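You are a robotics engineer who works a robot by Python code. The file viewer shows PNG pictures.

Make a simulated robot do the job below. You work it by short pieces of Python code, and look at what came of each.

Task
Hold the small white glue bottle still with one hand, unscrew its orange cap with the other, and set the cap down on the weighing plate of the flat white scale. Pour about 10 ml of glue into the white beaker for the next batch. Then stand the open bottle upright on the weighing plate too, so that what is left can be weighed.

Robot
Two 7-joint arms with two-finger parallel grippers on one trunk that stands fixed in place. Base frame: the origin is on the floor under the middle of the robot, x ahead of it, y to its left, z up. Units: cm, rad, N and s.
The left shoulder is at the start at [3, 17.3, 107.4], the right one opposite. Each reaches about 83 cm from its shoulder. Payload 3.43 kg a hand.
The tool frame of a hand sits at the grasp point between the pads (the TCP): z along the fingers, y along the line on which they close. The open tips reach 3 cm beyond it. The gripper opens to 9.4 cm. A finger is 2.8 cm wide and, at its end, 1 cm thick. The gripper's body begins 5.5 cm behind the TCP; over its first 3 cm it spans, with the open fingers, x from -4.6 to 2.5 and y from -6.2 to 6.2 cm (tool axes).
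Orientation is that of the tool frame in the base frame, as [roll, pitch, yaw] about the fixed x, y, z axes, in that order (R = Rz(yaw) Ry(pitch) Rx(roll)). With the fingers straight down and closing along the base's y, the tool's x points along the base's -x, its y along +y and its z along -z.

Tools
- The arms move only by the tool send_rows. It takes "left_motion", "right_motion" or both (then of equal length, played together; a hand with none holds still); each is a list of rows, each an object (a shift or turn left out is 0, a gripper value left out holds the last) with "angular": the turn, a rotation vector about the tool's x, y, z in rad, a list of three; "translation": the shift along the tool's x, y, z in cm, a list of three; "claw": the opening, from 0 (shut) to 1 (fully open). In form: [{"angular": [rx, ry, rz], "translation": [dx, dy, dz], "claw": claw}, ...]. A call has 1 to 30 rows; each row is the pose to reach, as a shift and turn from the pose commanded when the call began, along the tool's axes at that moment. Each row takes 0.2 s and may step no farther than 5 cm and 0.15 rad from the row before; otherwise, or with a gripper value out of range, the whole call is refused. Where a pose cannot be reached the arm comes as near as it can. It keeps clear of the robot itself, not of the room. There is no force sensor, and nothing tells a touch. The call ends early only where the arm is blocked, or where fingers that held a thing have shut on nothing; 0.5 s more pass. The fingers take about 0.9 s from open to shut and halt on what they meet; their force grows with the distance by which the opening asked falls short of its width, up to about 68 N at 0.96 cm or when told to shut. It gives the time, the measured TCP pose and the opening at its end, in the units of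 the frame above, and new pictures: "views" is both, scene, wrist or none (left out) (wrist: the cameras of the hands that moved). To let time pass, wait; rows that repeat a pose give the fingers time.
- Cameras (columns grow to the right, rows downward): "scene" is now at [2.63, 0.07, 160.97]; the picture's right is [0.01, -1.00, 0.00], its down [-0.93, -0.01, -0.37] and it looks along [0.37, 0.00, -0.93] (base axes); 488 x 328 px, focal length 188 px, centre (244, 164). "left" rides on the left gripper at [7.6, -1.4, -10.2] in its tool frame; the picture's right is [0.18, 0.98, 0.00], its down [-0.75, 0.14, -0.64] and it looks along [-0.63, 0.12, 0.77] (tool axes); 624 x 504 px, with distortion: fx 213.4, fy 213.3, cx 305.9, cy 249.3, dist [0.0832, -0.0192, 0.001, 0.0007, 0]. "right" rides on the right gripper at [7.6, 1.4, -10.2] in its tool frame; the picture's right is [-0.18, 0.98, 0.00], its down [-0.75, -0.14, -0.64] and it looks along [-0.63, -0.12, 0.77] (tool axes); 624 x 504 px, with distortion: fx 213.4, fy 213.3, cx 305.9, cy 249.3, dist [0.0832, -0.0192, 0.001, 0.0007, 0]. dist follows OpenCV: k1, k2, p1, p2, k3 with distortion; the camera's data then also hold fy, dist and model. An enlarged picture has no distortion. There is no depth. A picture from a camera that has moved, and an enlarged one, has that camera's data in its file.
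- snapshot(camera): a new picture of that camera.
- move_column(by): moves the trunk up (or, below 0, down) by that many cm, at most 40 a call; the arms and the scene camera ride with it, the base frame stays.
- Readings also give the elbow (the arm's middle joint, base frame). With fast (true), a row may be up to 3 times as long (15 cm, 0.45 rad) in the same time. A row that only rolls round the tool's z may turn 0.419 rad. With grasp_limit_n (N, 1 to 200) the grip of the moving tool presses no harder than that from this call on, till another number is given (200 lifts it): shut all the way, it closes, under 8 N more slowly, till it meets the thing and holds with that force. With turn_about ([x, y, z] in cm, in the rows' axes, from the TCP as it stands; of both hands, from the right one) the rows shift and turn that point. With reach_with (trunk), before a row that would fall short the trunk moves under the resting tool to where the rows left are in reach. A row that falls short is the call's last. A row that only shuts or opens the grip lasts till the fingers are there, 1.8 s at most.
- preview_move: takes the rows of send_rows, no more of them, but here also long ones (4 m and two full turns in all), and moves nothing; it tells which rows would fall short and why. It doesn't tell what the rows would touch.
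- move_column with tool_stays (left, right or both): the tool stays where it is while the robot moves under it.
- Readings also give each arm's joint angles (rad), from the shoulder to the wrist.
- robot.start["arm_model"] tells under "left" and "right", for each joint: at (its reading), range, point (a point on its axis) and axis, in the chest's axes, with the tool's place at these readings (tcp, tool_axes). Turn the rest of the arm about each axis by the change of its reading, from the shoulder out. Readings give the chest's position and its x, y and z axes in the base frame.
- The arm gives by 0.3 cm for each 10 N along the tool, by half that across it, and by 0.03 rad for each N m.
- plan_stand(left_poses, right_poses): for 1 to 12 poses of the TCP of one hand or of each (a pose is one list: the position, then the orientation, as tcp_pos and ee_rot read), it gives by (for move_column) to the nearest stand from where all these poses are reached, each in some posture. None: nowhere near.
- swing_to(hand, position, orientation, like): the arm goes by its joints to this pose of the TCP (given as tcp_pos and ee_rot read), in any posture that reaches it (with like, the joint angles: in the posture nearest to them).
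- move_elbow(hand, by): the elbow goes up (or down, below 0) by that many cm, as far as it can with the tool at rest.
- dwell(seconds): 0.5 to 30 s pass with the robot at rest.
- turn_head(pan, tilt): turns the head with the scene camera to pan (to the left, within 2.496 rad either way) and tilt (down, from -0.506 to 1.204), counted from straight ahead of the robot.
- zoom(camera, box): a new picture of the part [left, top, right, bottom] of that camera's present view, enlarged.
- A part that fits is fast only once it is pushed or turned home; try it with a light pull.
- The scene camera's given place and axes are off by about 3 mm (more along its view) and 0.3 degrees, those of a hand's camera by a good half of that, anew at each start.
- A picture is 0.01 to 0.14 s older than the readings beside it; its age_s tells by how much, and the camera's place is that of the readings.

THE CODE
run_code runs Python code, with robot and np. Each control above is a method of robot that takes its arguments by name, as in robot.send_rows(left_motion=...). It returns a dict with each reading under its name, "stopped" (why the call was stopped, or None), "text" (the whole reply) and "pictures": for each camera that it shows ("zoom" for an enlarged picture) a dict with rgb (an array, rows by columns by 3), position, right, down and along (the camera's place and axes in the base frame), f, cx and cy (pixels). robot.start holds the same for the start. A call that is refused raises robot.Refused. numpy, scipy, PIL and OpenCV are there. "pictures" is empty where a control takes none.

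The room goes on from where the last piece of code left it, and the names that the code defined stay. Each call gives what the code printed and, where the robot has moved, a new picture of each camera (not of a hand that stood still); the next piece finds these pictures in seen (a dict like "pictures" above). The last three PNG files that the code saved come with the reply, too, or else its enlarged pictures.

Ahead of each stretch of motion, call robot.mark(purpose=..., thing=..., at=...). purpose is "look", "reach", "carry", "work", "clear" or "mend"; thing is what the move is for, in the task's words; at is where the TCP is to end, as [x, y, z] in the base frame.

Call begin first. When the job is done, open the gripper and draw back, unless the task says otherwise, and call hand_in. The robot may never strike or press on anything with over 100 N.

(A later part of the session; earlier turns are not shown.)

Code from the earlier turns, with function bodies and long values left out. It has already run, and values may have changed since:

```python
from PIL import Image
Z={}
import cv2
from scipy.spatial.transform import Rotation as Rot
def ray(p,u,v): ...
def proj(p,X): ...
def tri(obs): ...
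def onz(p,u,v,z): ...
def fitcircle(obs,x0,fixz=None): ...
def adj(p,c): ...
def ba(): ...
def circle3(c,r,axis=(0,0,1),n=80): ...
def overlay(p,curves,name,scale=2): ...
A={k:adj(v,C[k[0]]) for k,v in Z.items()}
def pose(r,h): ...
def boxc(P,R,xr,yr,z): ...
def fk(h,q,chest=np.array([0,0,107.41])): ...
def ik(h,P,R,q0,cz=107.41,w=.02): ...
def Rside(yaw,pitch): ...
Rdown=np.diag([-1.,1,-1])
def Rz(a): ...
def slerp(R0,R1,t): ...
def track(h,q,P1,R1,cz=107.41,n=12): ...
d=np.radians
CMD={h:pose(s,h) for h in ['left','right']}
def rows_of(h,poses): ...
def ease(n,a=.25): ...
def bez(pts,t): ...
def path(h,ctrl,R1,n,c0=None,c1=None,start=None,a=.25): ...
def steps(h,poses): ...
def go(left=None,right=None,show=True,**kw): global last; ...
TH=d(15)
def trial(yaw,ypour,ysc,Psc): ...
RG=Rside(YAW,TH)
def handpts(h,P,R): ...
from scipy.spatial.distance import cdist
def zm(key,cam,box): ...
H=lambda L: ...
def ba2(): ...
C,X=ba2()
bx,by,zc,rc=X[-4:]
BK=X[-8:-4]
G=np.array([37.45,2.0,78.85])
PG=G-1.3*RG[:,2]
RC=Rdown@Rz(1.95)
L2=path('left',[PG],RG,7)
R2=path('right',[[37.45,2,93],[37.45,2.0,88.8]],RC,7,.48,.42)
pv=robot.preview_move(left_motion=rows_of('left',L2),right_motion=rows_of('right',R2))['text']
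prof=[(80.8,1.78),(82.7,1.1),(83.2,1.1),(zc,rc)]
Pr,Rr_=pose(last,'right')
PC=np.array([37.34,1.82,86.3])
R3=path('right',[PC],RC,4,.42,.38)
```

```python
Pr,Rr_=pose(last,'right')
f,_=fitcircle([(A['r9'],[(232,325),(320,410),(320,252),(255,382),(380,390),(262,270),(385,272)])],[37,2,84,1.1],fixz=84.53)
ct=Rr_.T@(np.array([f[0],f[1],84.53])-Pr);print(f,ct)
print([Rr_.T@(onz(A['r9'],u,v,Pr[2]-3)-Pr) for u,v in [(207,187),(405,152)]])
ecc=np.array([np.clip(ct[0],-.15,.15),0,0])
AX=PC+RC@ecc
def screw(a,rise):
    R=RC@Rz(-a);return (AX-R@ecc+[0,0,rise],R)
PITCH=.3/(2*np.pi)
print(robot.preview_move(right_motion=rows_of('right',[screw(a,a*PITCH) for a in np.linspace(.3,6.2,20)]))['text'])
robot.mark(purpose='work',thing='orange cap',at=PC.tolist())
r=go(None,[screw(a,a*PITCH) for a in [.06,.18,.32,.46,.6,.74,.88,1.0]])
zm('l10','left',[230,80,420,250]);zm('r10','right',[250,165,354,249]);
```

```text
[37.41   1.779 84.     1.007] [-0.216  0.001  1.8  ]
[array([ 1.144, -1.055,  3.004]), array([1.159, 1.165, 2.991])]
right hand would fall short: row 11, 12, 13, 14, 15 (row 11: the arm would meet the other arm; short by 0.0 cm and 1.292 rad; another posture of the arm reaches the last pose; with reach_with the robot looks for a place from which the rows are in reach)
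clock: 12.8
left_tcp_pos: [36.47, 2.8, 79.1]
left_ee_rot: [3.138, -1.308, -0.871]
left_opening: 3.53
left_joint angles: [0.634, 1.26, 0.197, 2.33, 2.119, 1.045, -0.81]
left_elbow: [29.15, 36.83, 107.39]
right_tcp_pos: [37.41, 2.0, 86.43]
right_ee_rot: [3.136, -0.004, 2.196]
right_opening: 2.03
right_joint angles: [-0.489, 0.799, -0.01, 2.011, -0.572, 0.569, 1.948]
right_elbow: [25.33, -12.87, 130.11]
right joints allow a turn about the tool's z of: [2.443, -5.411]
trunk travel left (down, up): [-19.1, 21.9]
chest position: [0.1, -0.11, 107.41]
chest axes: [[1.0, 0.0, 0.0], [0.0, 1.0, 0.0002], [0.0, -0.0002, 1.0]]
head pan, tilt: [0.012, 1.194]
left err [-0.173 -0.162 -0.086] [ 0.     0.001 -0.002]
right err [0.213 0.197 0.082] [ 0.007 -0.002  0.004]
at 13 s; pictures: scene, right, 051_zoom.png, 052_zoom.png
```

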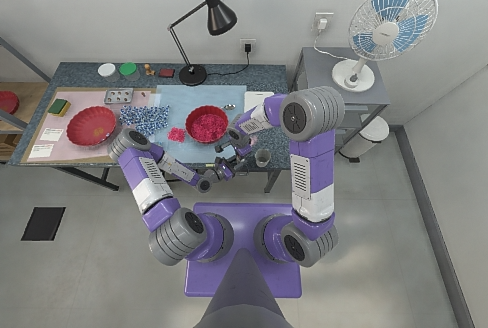

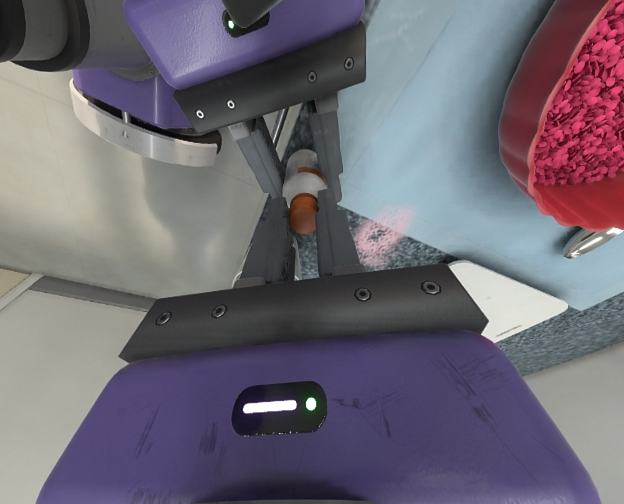

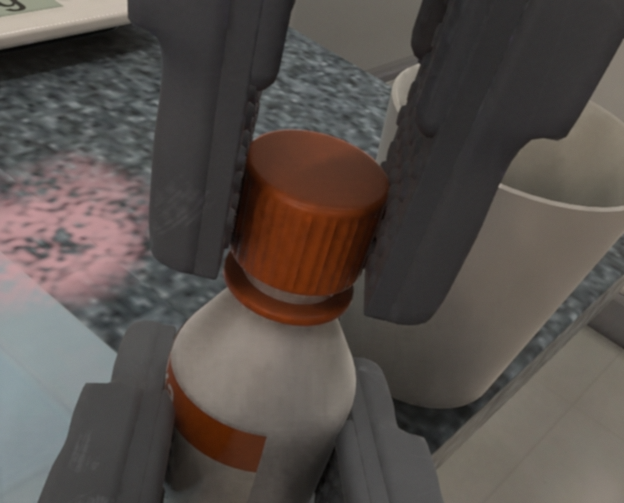

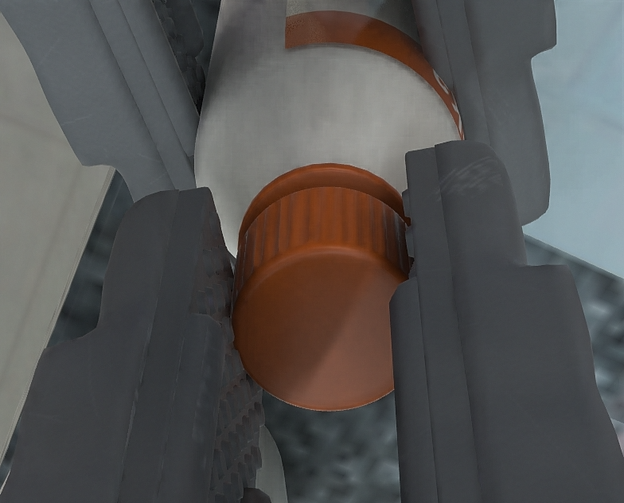

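```python
def captop(p,cols):
    im=p['rgb'].astype(float);o=im[...,0]-im[...,2]
    out=[]
    for c in cols:
        v=np.where(o[100:200,c]>35)[0][0]+100;out.append(v)
    return out
print(captop(Z['l9'],[262,270,278]),captop(Z['l10'],[262,270,278]))
print(proj(A['l10'],circle3([37.33,1.86,84.55],1.06))[:,1].min(),proj(A['l10'],circle3([37.33,1.86,84.65],1.06))[:,1].min())
for pt in [.3,.4,.5,.6]:
    print(pt,robot.preview_move(right_motion=rows_of('right',[screw(a,a*pt/6.283) for a in np.linspace(1.25,6.0,20)]))['text'])
```

```text
[np.int64(139), np.int64(137), np.int64(135)] [np.int64(135), np.int64(133), np.int64(131)]
135.96082552739858 129.0528446104496
0.3 right hand would fall short: row 13, 14, 15 (row 13: joint 7 at its end (1 is at the shoulder); short by 0.1 cm and 0.454 rad; another posture of the arm reaches the last pose; with reach_with the robot looks for a place from which the rows are in reach)
0.4 right hand would fall short: row 13, 14, 15 (row 13: joint 7 at its end (1 is at the shoulder); short by 0.1 cm and 0.454 rad; another posture of the arm reaches the last pose; with reach_with the robot looks for a place from which the rows are in reach)
0.5 right hand would fall short: row 13, 14, 15 (row 13: joint 7 at its end (1 is at the shoulder); short by 0.1 cm and 0.454 rad; another posture of the arm reaches the last pose; with reach_with the robot looks for a place from which the rows are in reach)
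0.6 right hand would fall short: row 13, 14, 15 (row 13: joint 7 at its end (1 is at the shoulder); short by 0.1 cm and 0.454 rad; another posture of the arm reaches the last pose; with reach_with the robot looks for a place from which the rows are in reach)
at 13 s; pictures: scene
```

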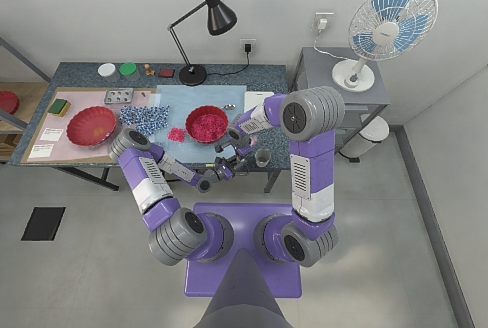

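```python
def rows_of(h,poses):
    P0,R0=CMD[h];out=[];prev=np.zeros(3)
    for p in poses:
        v=Rot.from_matrix(R0.T@p[1]).as_rotvec();n=np.linalg.norm(v)
        if n>1e-6: v=min([v/n*(n+2*np.pi*k) for k in(-1,0,1)],key=lambda w:np.linalg.norm(w-prev))
        prev=v
        r={'translation':(R0.T@(np.array(p[0])-P0)).tolist(),'angular':v.tolist()}
        if len(p)>2 and p[2] is not None: r['claw']=float(p[2])
        out.append(r)
    return out
PITCH=.36/(2*np.pi)
S=[screw(a,a*PITCH) for a in 1+4.9*ease(20,.15)]
print(steps('right',S))
pv=robot.preview_move(right_motion=rows_of('right',S))['text'];print(pv)
assert pv.startswith('every')
r=go(None,S)
zm('l11','left',[230,80,420,250]);zm('r11','right',[250,165,354,249]);
```

```text
[0.046 0.288]
every row is in reach
clock: 17.1
left_tcp_pos: [36.59, 2.82, 79.06]
left_ee_rot: [3.132, -1.306, -0.865]
left_opening: 3.53
left_joint angles: [0.63, 1.257, 0.199, 2.33, 2.126, 1.044, -0.808]
left_elbow: [29.01, 36.88, 107.17]
right_tcp_pos: [37.54, 1.91, 86.71]
right_ee_rot: [-3.135, 0.001, 0.813]
right_opening: 2.03
right_joint angles: [0.169, 1.03, 0.822, 1.998, -1.262, 1.079, -2.471]
right_elbow: [31.81, -24.62, 120.34]
right joints allow a turn about the tool's z of: [6.283, -0.524]
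trunk travel left (down, up): [-19.1, 21.9]
chest position: [0.1, -0.09, 107.4]
chest axes: [[1.0, 0.0, 0.0], [0.0, 1.0, 0.0], [0.0, 0.0, 1.0]]
head pan, tilt: [0.012, 1.194]
left err [-0.053 -0.142 -0.126] [ 0.001  0.004 -0.002]
right err [0.152 0.121 0.072] [0.004 0.005 0.005]
at 17 s; pictures: scene, right, 061_zoom.png, 062_zoom.png
```

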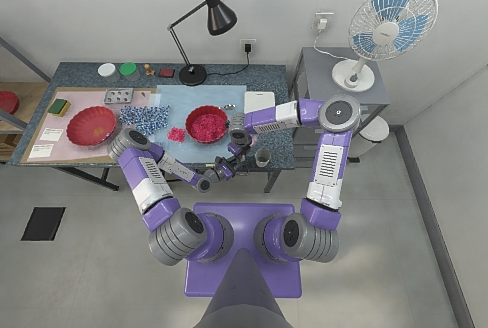

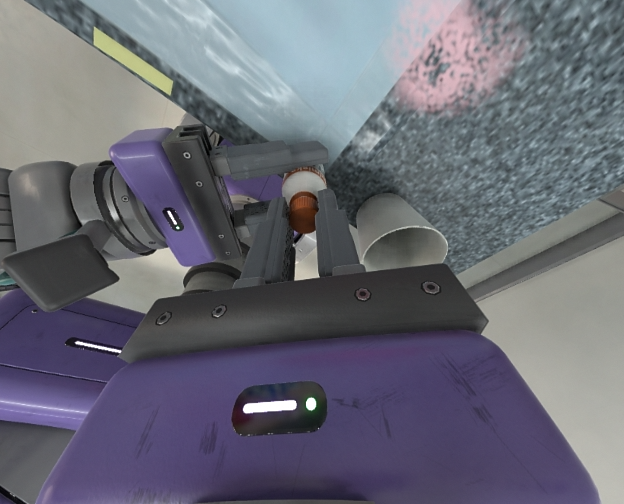

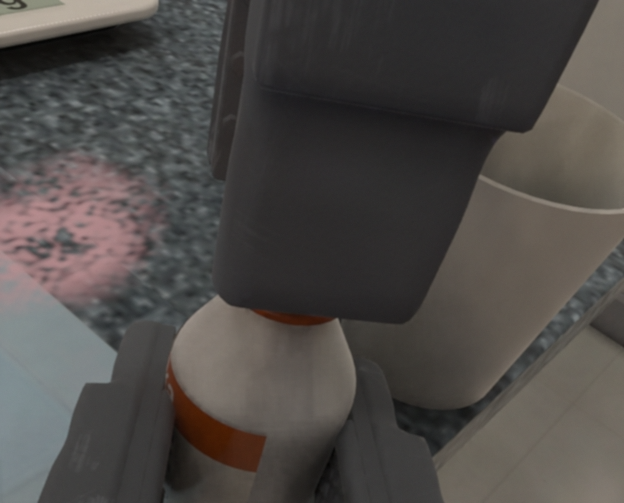

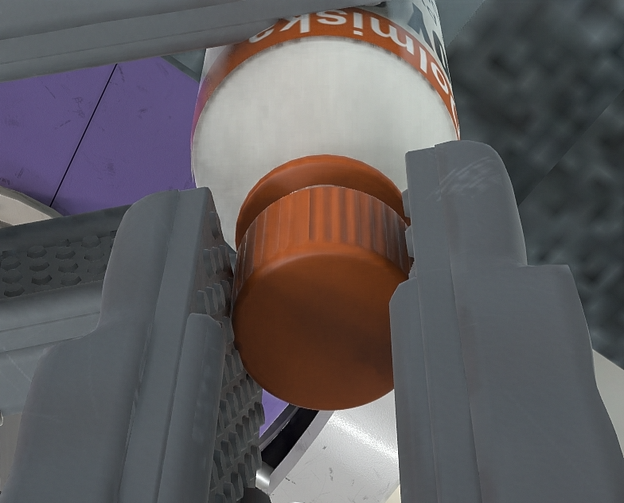

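```python
z0=5.9*PITCH
r=go(None,[screw(5.9+.3*t,z0+.45*t) for t in (.3,.7,1)])
zm('l12','left',[230,80,420,250]);zm('r12','right',[250,165,354,249]);
```

```text
clock: 18.2
left_tcp_pos: [36.56, 2.86, 79.06]
left_ee_rot: [3.129, -1.307, -0.859]
left_opening: 3.53
left_joint angles: [0.632, 1.258, 0.199, 2.33, 2.122, 1.044, -0.806]
left_elbow: [28.96, 36.63, 107.26]
right_tcp_pos: [37.43, 1.98, 87.18]
right_ee_rot: [-3.139, -0.005, 1.111]
right_opening: 2.03
right_joint angles: [0.185, 1.033, 0.852, 2.004, -1.274, 1.096, -2.763]
right_elbow: [32.14, -25.19, 120.02]
right joints allow a turn about the tool's z of: [6.283, -0.175]
trunk travel left (down, up): [-19.1, 21.9]
chest position: [0.1, -0.09, 107.4]
chest axes: [[1.0, 0.0, 0.0], [0.0, 1.0, 0.0], [0.0, 0.0, 1.0]]
head pan, tilt: [0.012, 1.194]
left err [-0.083 -0.102 -0.126] [-0.001  0.004  0.002]
right err [0.079 0.165 0.092] [0.006 0.    0.003]
at 18 s; pictures: scene, right, 065_zoom.png, 066_zoom.png
```

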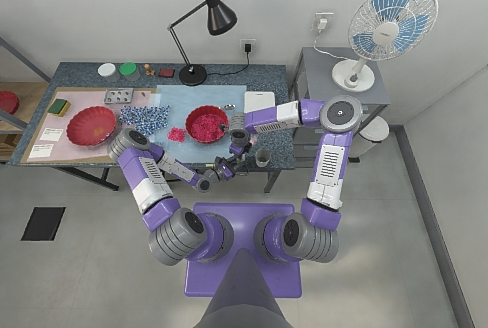

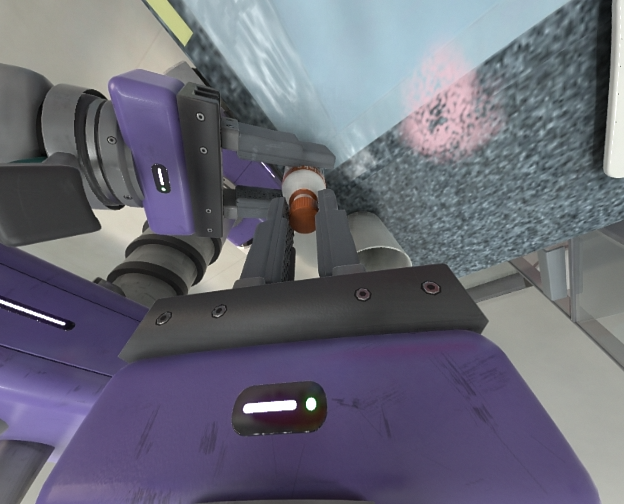

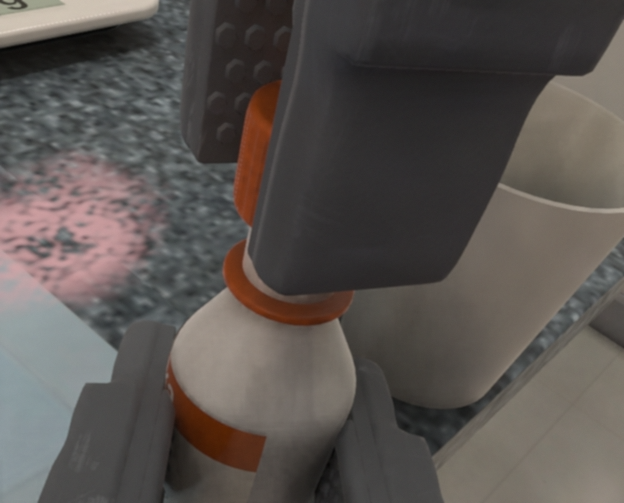

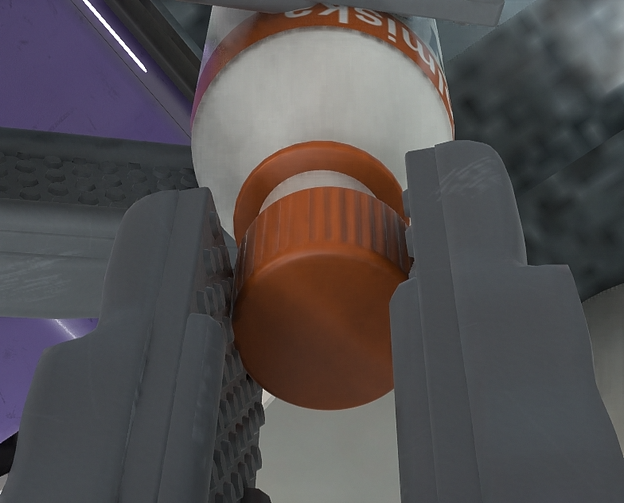

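```python
P0,R0=CMD['right'];n=18
ts=ease(n,.2);tot=6.2-1.95
S=[]
for t in ts:
    u=np.clip((t-.05)/.95,0,1)
    S.append((bez([P0,P0+[0,0,7],[44,-1.5,92],[60,-10,89],[63,-10.8,83.5]],t),R0@Rz(tot*u)))
print(np.array([p[0] for p in S]),steps('right',S),S[-1][1])
pv=robot.preview_move(right_motion=rows_of('right',S))['text'];print(pv)
assert pv.startswith('every')
robot.mark(purpose='carry',thing='orange cap',at=[67,-11.5,80.1])
r=go(None,S)
zm('l13','left',[265,115,375,205]);zm('s9','scene',[230,146,250,166]);zm('l14','left',[50,5,290,130]);
```

```text
[[ 37.355   1.813  87.352]
 [ 37.411   1.785  88.086]
 [ 37.656   1.662  89.123]
 [ 38.321   1.325  90.219]
 [ 39.394   0.779  90.96 ]
 [ 40.847   0.036  91.359]
 [ 42.648  -0.886  91.462]
 [ 44.755  -1.966  91.309]
 [ 47.11   -3.17   90.934]
 [ 49.641  -4.46   90.365]
 [ 52.263  -5.788  89.627]
 [ 54.878  -7.097  88.736]
 [ 57.372  -8.323  87.708]
 [ 59.619  -9.394  86.547]
 [ 61.434 -10.21   85.295]
 [ 62.428 -10.611  84.324]
 [ 62.877 -10.765  83.71 ]
 [ 63.    -10.8    83.5  ]] [3.056 0.31 ] [[-1. -0.  0.]
 [-0.  1.  0.]
 [ 0.  0. -1.]]
every row is in reach
Traceback (most recent call last):
  File "code23", line 12, in <module>
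    r=go(None,S)
  File "code10", line 28, in go
    r=robot.send_rows(**kw);last=r
Refused: row 3 steps farther than a row can; nothing moved
at 18 s; pictures: scene
```

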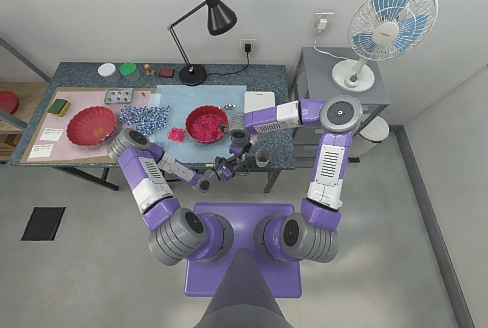

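```python
def Rtop(az): return Rz(az-np.pi)@Rdown
RS=Rtop(d(-15))@Rot.from_rotvec([0,d(9),0]).as_matrix();print(RS)
S=[]
for t in ease(15,.25):
    u=np.clip((t-.06)/.94,0,1)
    S.append((bez([P0,P0+[0,0,7],[44,-1.5,92],[63,-10.5,89],[66.6,-11.5,82.5]],t),slerp(R0,RS,u)))
print(np.array([p[0] for p in S]),steps('right',S))
pv=robot.preview_move(right_motion=rows_of('right',S+[(np.array([66.6,-11.5,79.8]),RS)]))['text'];print(pv)
assert pv.startswith('every')
robot.mark(purpose='carry',thing='orange cap',at=[66.6,-11.5,80.1])
r=go(None,S)
zm('l13','left',[265,115,375,205]);zm('s9','scene',[230,146,250,166]);zm('l14','left',[50,0,290,130]);
```

```text
[[ 0.954 -0.259  0.151]
 [-0.256 -0.966 -0.04 ]
 [ 0.156  0.    -0.988]]
[[ 37.357   1.812  87.412]
 [ 37.443   1.769  88.295]
 [ 37.827   1.58   89.49 ]
 [ 38.893   1.058  90.643]
 [ 40.727   0.169  91.297]
 [ 43.241  -1.039  91.441]
 [ 46.348  -2.519  91.155]
 [ 49.915  -4.199  90.502]
 [ 53.756  -5.984  89.528]
 [ 57.636  -7.757  88.265]
 [ 61.271  -9.373  86.727]
 [ 64.148 -10.594  85.042]
 [ 65.723 -11.209  83.685]
 [ 66.417 -11.446  82.805]
 [ 66.6   -11.5    82.5  ]] [4.449 0.13 ]
every row is in reach
clock: 21.4
left_tcp_pos: [36.53, 2.93, 79.2]
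left_ee_rot: [3.135, -1.312, -0.868]
left_opening: 3.53
left_joint angles: [0.634, 1.262, 0.197, 2.328, 2.117, 1.045, -0.808]
left_elbow: [28.95, 36.82, 107.43]
right_tcp_pos: [66.73, -11.39, 82.4]
right_ee_rot: [3.14, -0.155, -0.26]
right_opening: 2.03
right_joint angles: [0.101, 1.445, 0.648, 0.621, -1.143, 1.201, -2.463]
right_elbow: [35.27, -18.74, 108.35]
right joints allow a turn about the tool's z of: [5.585, -0.524]
trunk travel left (down, up): [-19.1, 21.9]
chest position: [0.06, 0.01, 107.5]
chest axes: [[1.0, 0.0, -0.0001], [0.0, 1.0, 0.0], [0.0001, 0.0, 1.0]]
head pan, tilt: [0.012, 1.194]
left err [-0.113 -0.032  0.014] [-0.003 -0.001 -0.002]
right err [ 0.13  0.11 -0.1 ] [-0.001  0.002  0.002]
at 21 s; pictures: scene, right, 073_zoom.png, 074_zoom.png, 075_zoom.png
```

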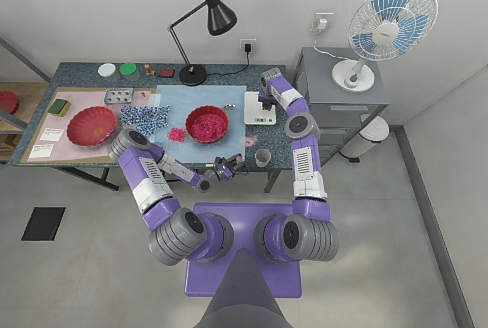

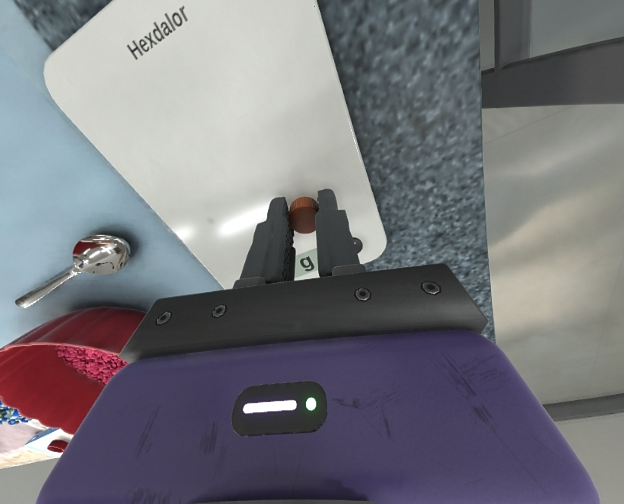

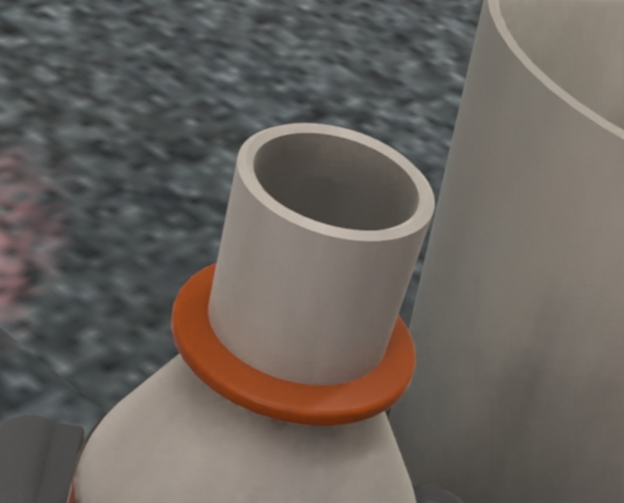

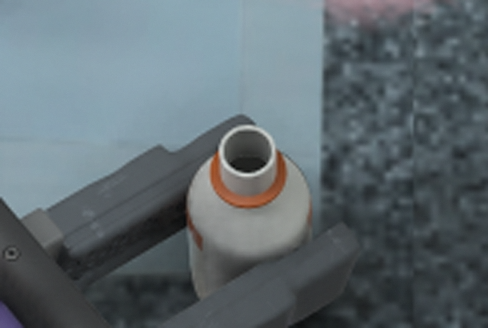

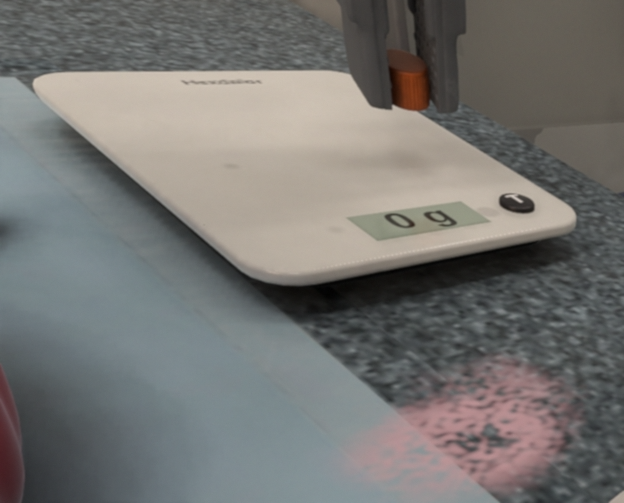

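```python
for a,b in [((347,217),(203,240)),((461,201.5),(286,241)),((489,221),(287,269)),((377,240),(203,268)),((231,166),(178,170))]:
    print(tri([(A['l14'],*a),(A['s5'],*b)]))
Pr,Rr_=pose(last,'right')
cb=circle3(Pr+Rr_@[-.15,0,3.15],1.1,Rr_[:,2]);print('cap low',cb[:,2].min(),cb.mean(0))
overlay(A['l14'],[cb],'l14.png')
outer=[(237,162),(305,123),(434,203),(365,241),(290,222),(390,148)]
inner=[(253,165),(310,133),(419,200),(362,231),(298,215),(385,156)]
for z in (84.3,84.4,84.5):
    print(z,fitcircle([(A['l13'],outer)],[37,2,84,1],fixz=z),fitcircle([(A['l13'],inner)],[37,2,84,1],fixz=z))
zm('r13','right',[110,0,230,80]);
overlay(A['r13'],[],'r13.png',1)
im=Z['s9']['rgb'][110:200,200:300].astype(float);im=np.clip(im*2.2,0,255).astype(np.uint8)
Image.fromarray(cv2.resize(im,None,fx=6,fy=6,interpolation=cv2.INTER_CUBIC)).save('s9.png')
```

```text
(array([62.624, -5.21 , 76.652]), [0.06, 0.06])
(array([ 62.633, -11.16 ,  76.585]), [0.05, 0.05])
(array([ 60.322, -11.109,  76.573]), [0.01, 0.01])
(array([60.262, -5.159, 76.657]), [0.04, 0.04])
(array([68.808, -3.435, 76.601]), [0.03, 0.03])
cap low 79.09480265991189 [ 67.055 -11.496  79.265]
84.3 (array([37.227,  2.15 , 84.   ,  0.764]), np.float64(0.006953495737868298)) (array([37.22 ,  2.156, 84.   ,  0.637]), np.float64(0.009520586015826837))
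84.4 (array([37.131,  2.306, 84.711,  0.748]), np.float64(0.006811487814308181)) (array([ 37.124,   2.311, 175.813,   0.624]), np.float64(0.009326359979231591))
84.5 (array([37.034,  2.461, 83.999,  0.732]), np.float64(0.006669849982922749)) (array([37.027,  2.466, 84.   ,  0.611]), np.float64(0.009131924996701235))
at 21 s; pictures: l14.png, r13.png, s9.png
```

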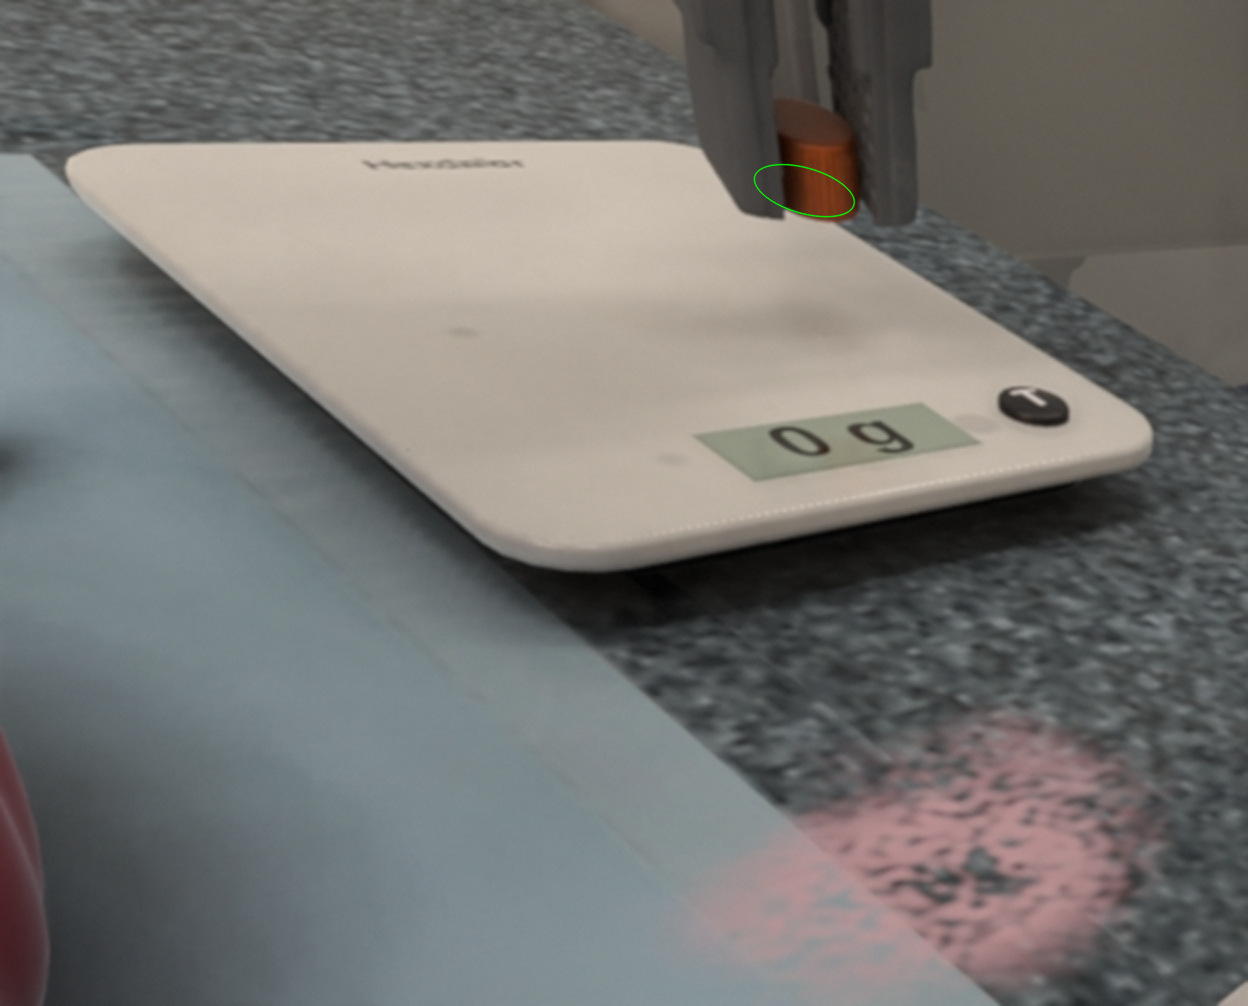

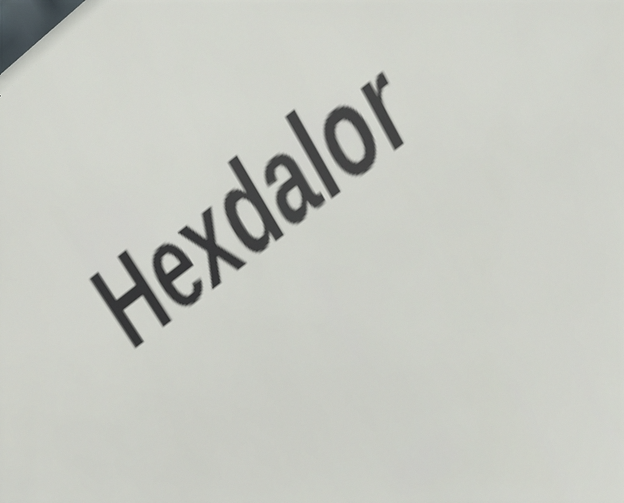

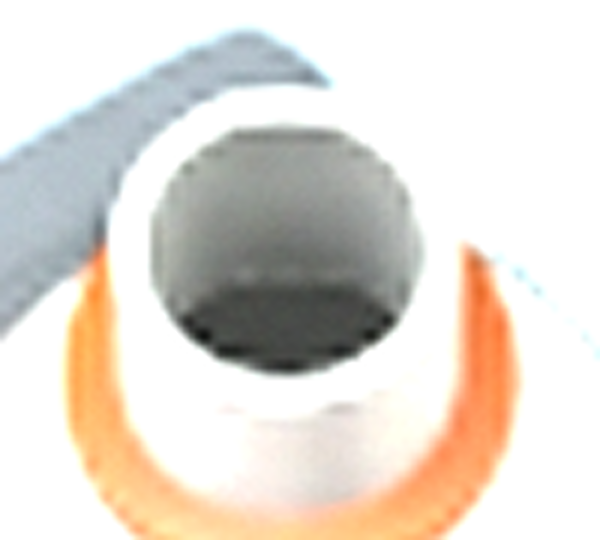

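```python
PS=np.array([66.6,-11.5,80.1])
r=go(None,path('right',[PS],RS,5,a=.5))
zm('l15','left',[170,15,280,100]);
```

```text
clock: 22.9
left_tcp_pos: [36.52, 2.92, 79.21]
left_ee_rot: [3.135, -1.312, -0.868]
left_opening: 3.53
left_joint angles: [0.634, 1.262, 0.197, 2.328, 2.117, 1.045, -0.808]
left_elbow: [28.95, 36.82, 107.43]
right_tcp_pos: [66.77, -11.46, 80.04]
right_ee_rot: [3.14, -0.156, -0.26]
right_opening: 2.03
right_joint angles: [0.099, 1.497, 0.635, 0.571, -1.143, 1.175, -2.484]
right_elbow: [35.17, -18.23, 106.73]
right joints allow a turn about the tool's z of: [5.585, -0.524]
trunk travel left (down, up): [-19.1, 21.9]
chest position: [0.05, 0.01, 107.5]
chest axes: [[1.0, 0.0, 0.0], [0.0, 1.0, 0.0], [0.0, 0.0, 1.0]]
head pan, tilt: [0.012, 1.194]
left err [-0.123 -0.042  0.024] [-0.003 -0.001 -0.002]
right err [ 0.17  0.04 -0.06] [-0.001  0.001  0.002]
at 23 s; pictures: scene, right, 079_zoom.png
```

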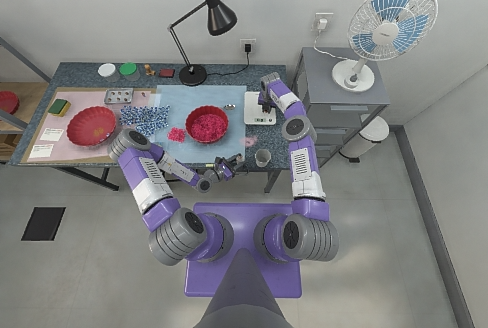

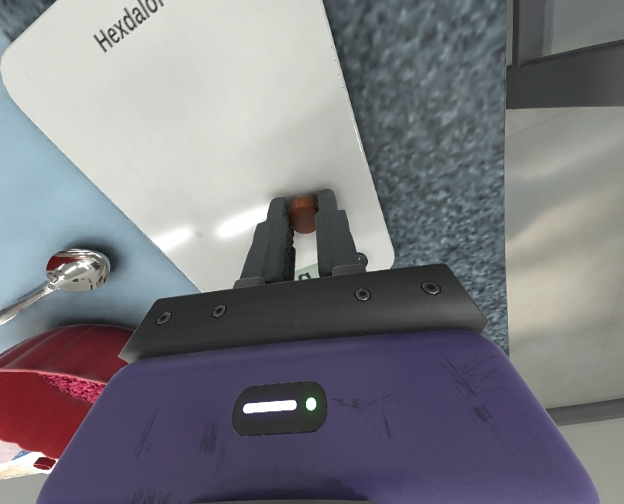

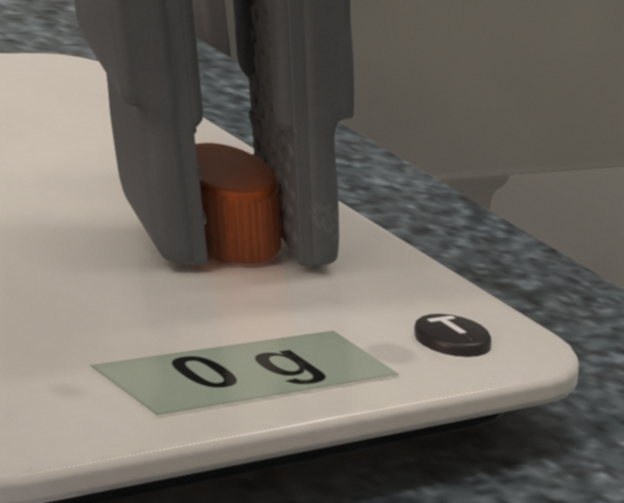

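```python
PS2=PS-[0,0,.12]
r=go(None,[(PS2,RS),(PS2,RS,.38)],show=False)
zm('l16','left',[170,15,280,100]);
robot.mark(purpose='clear',thing='orange cap',at=[41.2,-19.5,90])
r=go(None,path('right',[PS2-4*RS[:,2]],RS,4,a=.5))
zm('l17','left',[170,15,280,100]);
```

```text
left err [-0.123 -0.042  0.024] [-0.003 -0.001 -0.002]
right err [0.16 0.11 0.03] [-0.001  0.002 -0.004]
clock: 25.1
left_tcp_pos: [36.53, 2.92, 79.21]
left_ee_rot: [3.135, -1.312, -0.866]
left_opening: 3.53
left_joint angles: [0.634, 1.258, 0.197, 2.33, 2.117, 1.045, -0.808]
left_elbow: [28.95, 36.82, 107.43]
right_tcp_pos: [66.1, -11.36, 84.11]
right_ee_rot: [3.14, -0.155, -0.266]
right_opening: 3.54
right_joint angles: [0.129, 1.386, 0.684, 0.726, -1.18, 1.213, -2.402]
right_elbow: [35.36, -20.44, 109.74]
right joints allow a turn about the tool's z of: [5.585, -0.524]
trunk travel left (down, up): [-19.1, 21.9]
chest position: [-0.03, -0.07, 107.4]
chest axes: [[1.0, 0.0, -0.0001], [0.0, 1.0, 0.0], [0.0001, 0.0, 1.0]]
head pan, tilt: [0.012, 1.194]
left err [-0.113 -0.042  0.024] [-0.003 -0.001  0.   ]
right err [ 0.104 -0.022  0.179] [-0.001  0.002 -0.004]
at 25 s; pictures: scene, right, 082_zoom.png, 084_zoom.png
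```

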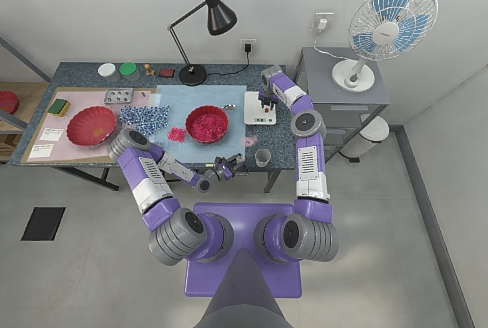

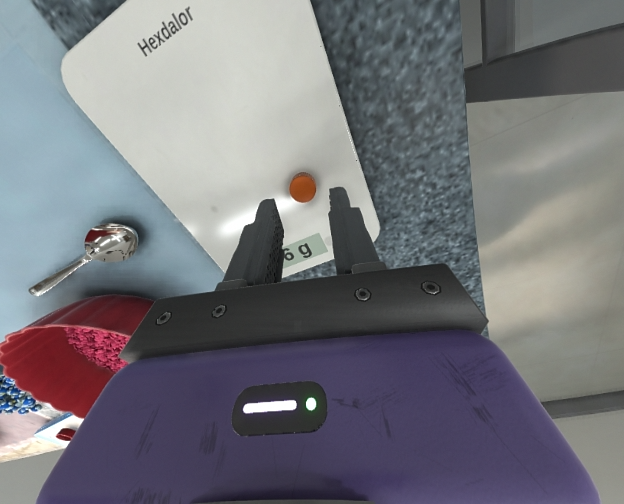

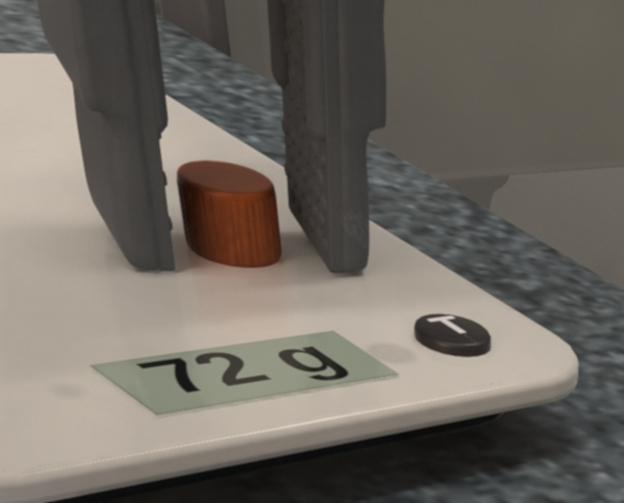

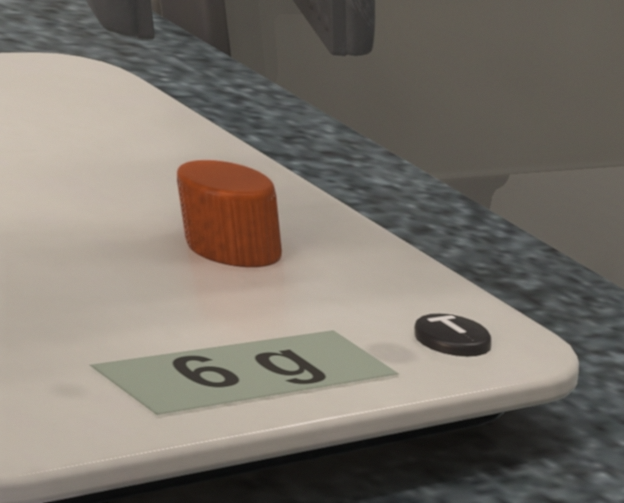

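```python
ZB=74.85
pz=np.array([75.0,80.7,81.1,81.5,82.0,82.5,84.15])-ZB;pr=np.array([1.65,1.65,1.55,1.3,.95,.655,.655])
def capV(th,head=0,pz=pz,pr=pr):
    z=np.linspace(pz[0],pz[-1],600);r=np.interp(z,pz,pr)
    lev=-pr[-1]+((pz[-1]-z)*np.cos(th)+head)/np.sin(th)
    u=np.clip(lev/r,-1,1);a=r*r*(np.pi/2+np.arcsin(u)+u*np.sqrt(1-u*u))
    return a.mean()*(z[-1]-z[0])
print([(a,round(float(capV(d(a))),1)) for a in [10,30,40,50,55,60,64,68,70,72,74,76,78,80,82,84,86,88,90,92,95,100]])
print('cap at',onz(adj(seen['right'],C['r']),302.5,189,78.05))
PL,RL=CMD['left'];offL=np.array([-.11,-.04,0.02])
M0=np.array([37.37,1.92,84.15])-offL
mt=RL.T@(M0-PL);ax_t=RL.T@np.array([0,0,1.]);print(mt,ax_t)
YP=d(-55);av=np.array([np.cos(YP),np.sin(YP),0]);tv=np.cross(av,[0,0,1]);RP0=Rside(YP,TH)
lip_t=mt+np.array([0,.72,0])
print('tool y',RP0[:,1],tv)
BC=np.array([BK[0],BK[1],BK[2]])
# points of bottle and hand in the tool frame
bp=[]
for z,rr in [(74.85,1.8),(77,1.8),(79,1.8),(80,1.8),(80.9,1.8),(81.5,1.45),(82.7,1.1),(84.15,.8)]:
    bp+=list(circle3(mt+ax_t*(z-84.15),rr,ax_t,24))
for x in np.linspace(-1.4,1.4,3):
    for z in np.linspace(-5.5,3,18):
        for sg in(-1,1):
            for t in (0,1.1 if z>1.5 else 1.6): bp.append([x,sg*(1.77+t),z])
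for x in np.linspace(-4.6,2.5,8):
    for y in np.linspace(-6.2,6.2,13):
        for z in(-5.5,-8.5): bp.append([x,y,z])
bp=np.array(bp)
def clear(P,R):
    W=bp@R.T+P;rho=np.hypot(W[:,0]-BC[0],W[:,1]-BC[1]);h=W[:,2]-BC[2]
    rr=3.6+np.minimum(h,0)*.125
    return np.hypot(np.maximum(rho-rr,0),np.maximum(h,0)).min(),W[:,2].min()
def pourpose(a,back,h):
    R=Rot.from_rotvec(av*d(a)).as_matrix()@RP0
    return BC-back*tv+[0,0,h]-R@lip_t-offL,R
for a in [30,40,50,60,70,80,90,100]:
    print(a,[(h,np.round(clear(*pourpose(a,1.2,h)),1).tolist()) for h in (2,2.5,3,3.5,4,5,6)])
```

```text
[(10, 59.6), (30, 59.2), (40, 59.0), (50, 58.7), (55, 58.4), (60, 57.3), (64, 55.9), (68, 53.7), (70, 52.1), (72, 50.3), (74, 47.8), (76, 44.7), (78, 40.8), (80, 36.5), (82, 32.0), (84, 27.4), (86, 22.8), (88, 18.4), (90, 14.1), (92, 10.1), (95, 5.0), (100, 0.8)]
cap at [ 67.247 -11.691  78.05 ]
[ 5.113  0.003 -0.018] [ 0.966  0.    -0.259]
tool y [-0.819 -0.574  0.   ] [-0.819 -0.574  0.   ]
30 [(2, [0.0, 74.7]), (2.5, [0.0, 75.2]), (3, [0.0, 75.7]), (3.5, [0.0, 76.2]), (4, [0.0, 76.7]), (5, [0.0, 77.7]), (6, [0.0, 78.7])]
40 [(2, [0.0, 74.8]), (2.5, [0.0, 75.3]), (3, [0.0, 75.8]), (3.5, [0.0, 76.3]), (4, [0.0, 76.8]), (5, [0.0, 77.8]), (6, [0.1, 78.8])]
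50 [(2, [0.0, 75.1]), (2.5, [0.0, 75.6]), (3, [0.0, 76.1]), (3.5, [0.0, 76.6]), (4, [0.0, 77.1]), (5, [0.0, 78.1]), (6, [0.5, 79.1])]
60 [(2, [0.0, 75.7]), (2.5, [0.0, 76.2]), (3, [0.0, 76.7]), (3.5, [0.0, 77.2]), (4, [0.0, 77.7]), (5, [0.7, 78.7]), (6, [1.4, 79.7])]
70 [(2, [0.4, 76.5]), (2.5, [0.4, 77.0]), (3, [0.4, 77.5]), (3.5, [0.3, 78.0]), (4, [0.4, 78.5]), (5, [1.3, 79.5]), (6, [2.2, 80.5])]
80 [(2, [0.8, 77.6]), (2.5, [1.0, 78.1]), (3, [0.9, 78.6]), (3.5, [0.9, 79.1]), (4, [1.2, 79.6]), (5, [2.0, 80.6]), (6, [2.5, 81.6])]
90 [(2, [1.3, 78.9]), (2.5, [1.4, 79.4]), (3, [1.4, 79.9]), (3.5, [1.6, 80.4]), (4, [1.9, 80.9]), (5, [2.7, 81.9]), (6, [2.9, 82.9])]
100 [(2, [1.8, 79.0]), (2.5, [1.8, 79.5]), (3, [2.0, 80.0]), (3.5, [2.3, 80.5]), (4, [2.6, 81.0]), (5, [3.2, 82.0]), (6, [3.3, 83.0])]
at 25 s; pictures: none, as the robot has not moved
```

```python
def pp(a): return pourpose(a,1.2,np.interp(a,[30,50,60,70,80,90,100],[7.6,6.6,5.7,4.8,3.9,3.1,2.6]))
P55,R55=pp(55);print(P55)
n=24;S=[]
for t in ease(n,.22):
    u=np.clip((t-.25)/.75,0,1);u=u*u*(2-u) 
    S.append((bez([PL,PL+[0,0,5],[39,0.5,88.5],P55],t),slerp(RL,R55,u)))
RV=Rtop(d(-165))
SR=path('right',[[60,-14,91],[41.2,-19.8,90]],RV,n,a=.22)
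print(steps('left',S),steps('right',SR))
print([np.round(clear(P+offL,R),1).tolist() for P,R in S])
print([round(float(cdist(handpts('left',*a[:2]),handpts('right',*b[:2])).min()),1) for a,b in zip(S,SR)],cdist(handpts('left',*pp(90)),handpts('right',*SR[-1][:2])).min())
ext=[pp(a) for a in (65,75,85,95,110)]
pv=robot.preview_move(left_motion=rows_of('left',S+ext),right_motion=rows_of('right',SR+[SR[-1]]*5))['text'];print(pv)
assert pv.startswith('every') and min(clear(P+offL,R)[0] for P,R in S)>.9
robot.mark(purpose='carry',thing='glue bottle',at=P55.round(1).tolist())
r=go(S,SR)
```

```text
[42.174 -4.175 86.285]
[0.791 0.091] [1.885 0.14 ]
[[4.0, 74.9], [4.0, 75.2], [3.9, 75.5], [3.8, 76.0], [3.7, 76.7], [3.4, 77.4], [3.3, 78.2], [3.3, 78.8], [3.1, 79.4], [3.0, 80.0], [2.8, 80.4], [2.6, 80.9], [2.3, 81.2], [2.2, 81.3], [2.0, 81.2], [1.9, 81.0], [1.9, 80.8], [1.8, 80.6], [1.6, 80.3], [1.5, 80.0], [1.3, 79.8], [1.2, 79.6], [1.1, 79.5], [1.0, 79.5]]
[23.9, 24.0, 24.1, 24.3, 23.9, 23.3, 22.2, 20.9, 19.6, 18.3, 17.0, 15.7, 14.5, 13.4, 12.4, 11.5, 10.8, 10.0, 9.2, 8.8, 8.8, 8.9, 9.1, 9.1] 8.080249575532001
every row is in reach
clock: 30.2
left_tcp_pos: [42.17, -4.36, 86.4]
left_ee_rot: [-1.751, -0.586, -2.214]
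left_opening: 3.53
left_joint angles: [0.182, 1.182, 0.206, 2.327, 2.522, 1.347, -1.644]
left_elbow: [33.99, 25.25, 114.14]
right_tcp_pos: [41.4, -19.62, 90.07]
right_ee_rot: [3.139, 0.004, -2.878]
right_opening: 3.54
right_joint angles: [0.332, 0.536, 0.367, 2.04, -0.813, 0.77, 0.372]
right_elbow: [21.65, -30.93, 130.37]
left joints allow a turn about the tool's z of: [2.094, -5.934]
right joints allow a turn about the tool's z of: [4.363, -3.665]
trunk travel left (down, up): [-19.1, 21.9]
chest position: [-0.04, -0.08, 107.4]
chest axes: [[1.0, 0.0, 0.0], [0.0, 1.0, 0.0001], [0.0, -0.0001, 1.0]]
head pan, tilt: [0.012, 1.194]
left err [-0.004 -0.185  0.115] [ 0.001 -0.     0.   ]
right err [0.2  0.18 0.07] [ 0.004 -0.003  0.002]
at 30 s; pictures: scene, right, left
```

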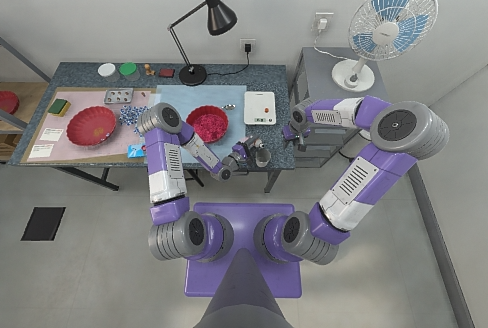

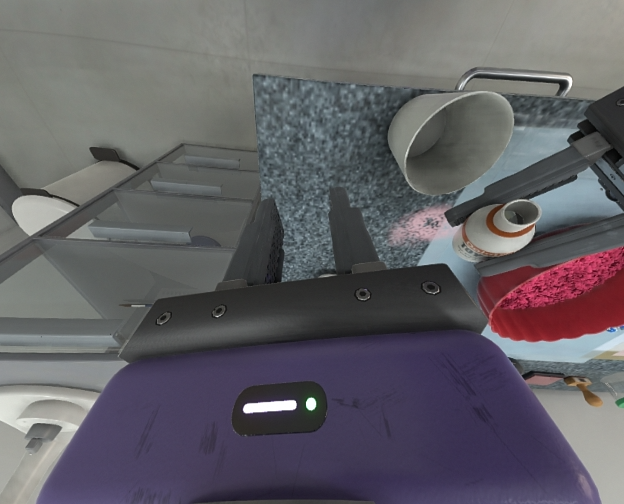

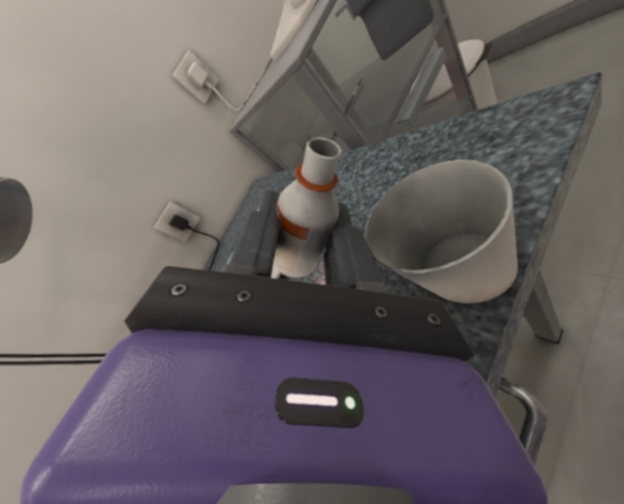

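```python
BB=[385,85,520,200]
zm('rb0','right',BB);zm('rm0','right',[480,180,560,245]);zm('lb0','left',[360,150,530,310]);
print(Z['rb0']['f'],Z['lb0']['f'])
```

```text
970.3 682.3
at 30 s; pictures: 089_zoom.png, 090_zoom.png, 091_zoom.png
```

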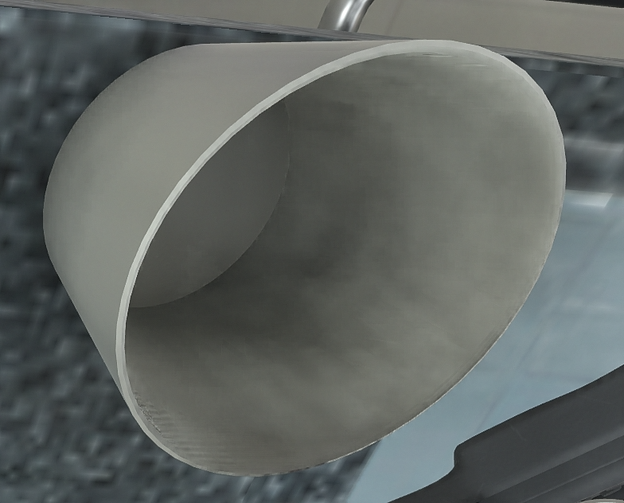

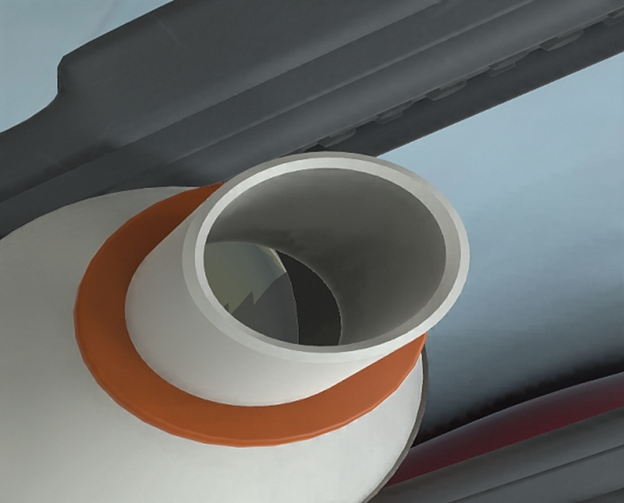

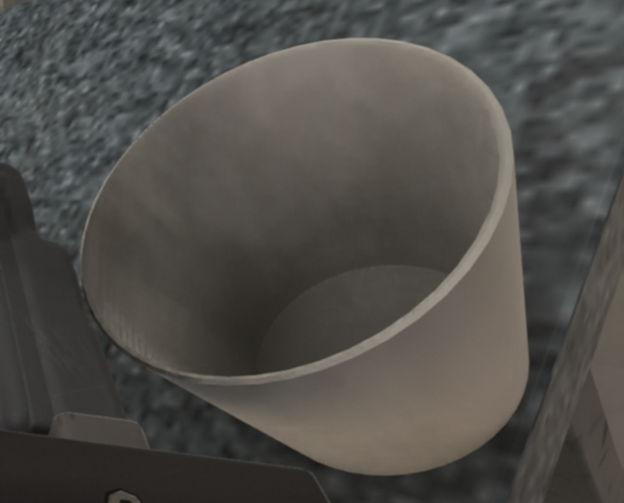

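```python
rimR=[(440,40),(566,170),(520,315),(400,432),(250,476),(140,432),(116,350),(160,212),(280,88)]
rimL=[(360,38),(480,78),(515,165),(478,258),(380,343),(220,386),(120,348),(80,265),(130,145),(240,69)]
f,e=fitcircle([(A['rb0'],rimR),(A['lb0'],rimL)],[38,-8.5,82.4,3.6]);print('rim',f,e)
for k,P in [('rb0',rimR),('lb0',rimL)]: print(fitcircle([(A[k],P)],[38,-8.5,82.4,3.6],fixz=82.4))
flR=[(288,110),(289,160),(275,210),(245,256),(200,290),(145,307)]
flL=[(257,360),(270,325),(300,295),(345,271),(390,265),(440,271)]
print('floor',fitcircle([(A['rb0'],flR),(A['lb0'],flL)],[38,-8.5,75.2,2.5]))
flr2=[(255,154),(300,170),(326,230),(305,310),(260,358),(225,366)]
for z in (75,75.2,75.4): print(z,fitcircle([(A['r2'],flr2)],[38,-8.5,75.2,2.5],fixz=z),fitcircle([(A['rb0'],flR)],[38,-8.5,75.2,2.5],fixz=z))
Pl,Rl=pose(last,'left');M=Pl+Rl@mt;ax=Rl@ax_t;print(M,ax,np.degrees(np.arccos(ax[2])))
p=dict(A['rm0']);p['rgb']=np.clip(255*(p['rgb']/255.)**.6,0,255).astype(np.uint8)
overlay(p,[circle3(M,.79,ax),circle3(M,.655,ax),circle3(M-1.65*ax,.655,ax),circle3(M-1.45*ax,1.1,ax)],'rm0.png')
```

```text
rim [38.249 -8.559 82.509  3.582] 0.13287889652517837
(array([38.2  , -8.507, 81.703,  3.602]), np.float64(0.05397142480416761))
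(array([38.382, -8.601, -8.807,  3.629]), np.float64(0.07670487462042974))
floor (array([38.254, -8.55 , 75.37 ,  2.576]), np.float64(0.11889659132685582))
75 (array([38.179, -8.511, 75.221,  2.664]), np.float64(0.03746744606062746)) (array([38.225, -8.379, 75.117,  2.608]), np.float64(0.04151219976500009))
75.2 (array([38.168, -8.565, 75.201,  2.654]), np.float64(0.03731403396602495)) (array([38.19 , -8.474, 75.2  ,  2.588]), np.float64(0.04118190661198495))
75.4 (array([38.156, -8.618, 75.221,  2.643]), np.float64(0.03716090867870214)) (array([38.155, -8.568, 75.2  ,  2.567]), np.float64(0.04085159177933573))
[39.6   -7.757 89.228] [-0.671 -0.471  0.573] 55.05167662651707
at 30 s; pictures: rm0.png
```

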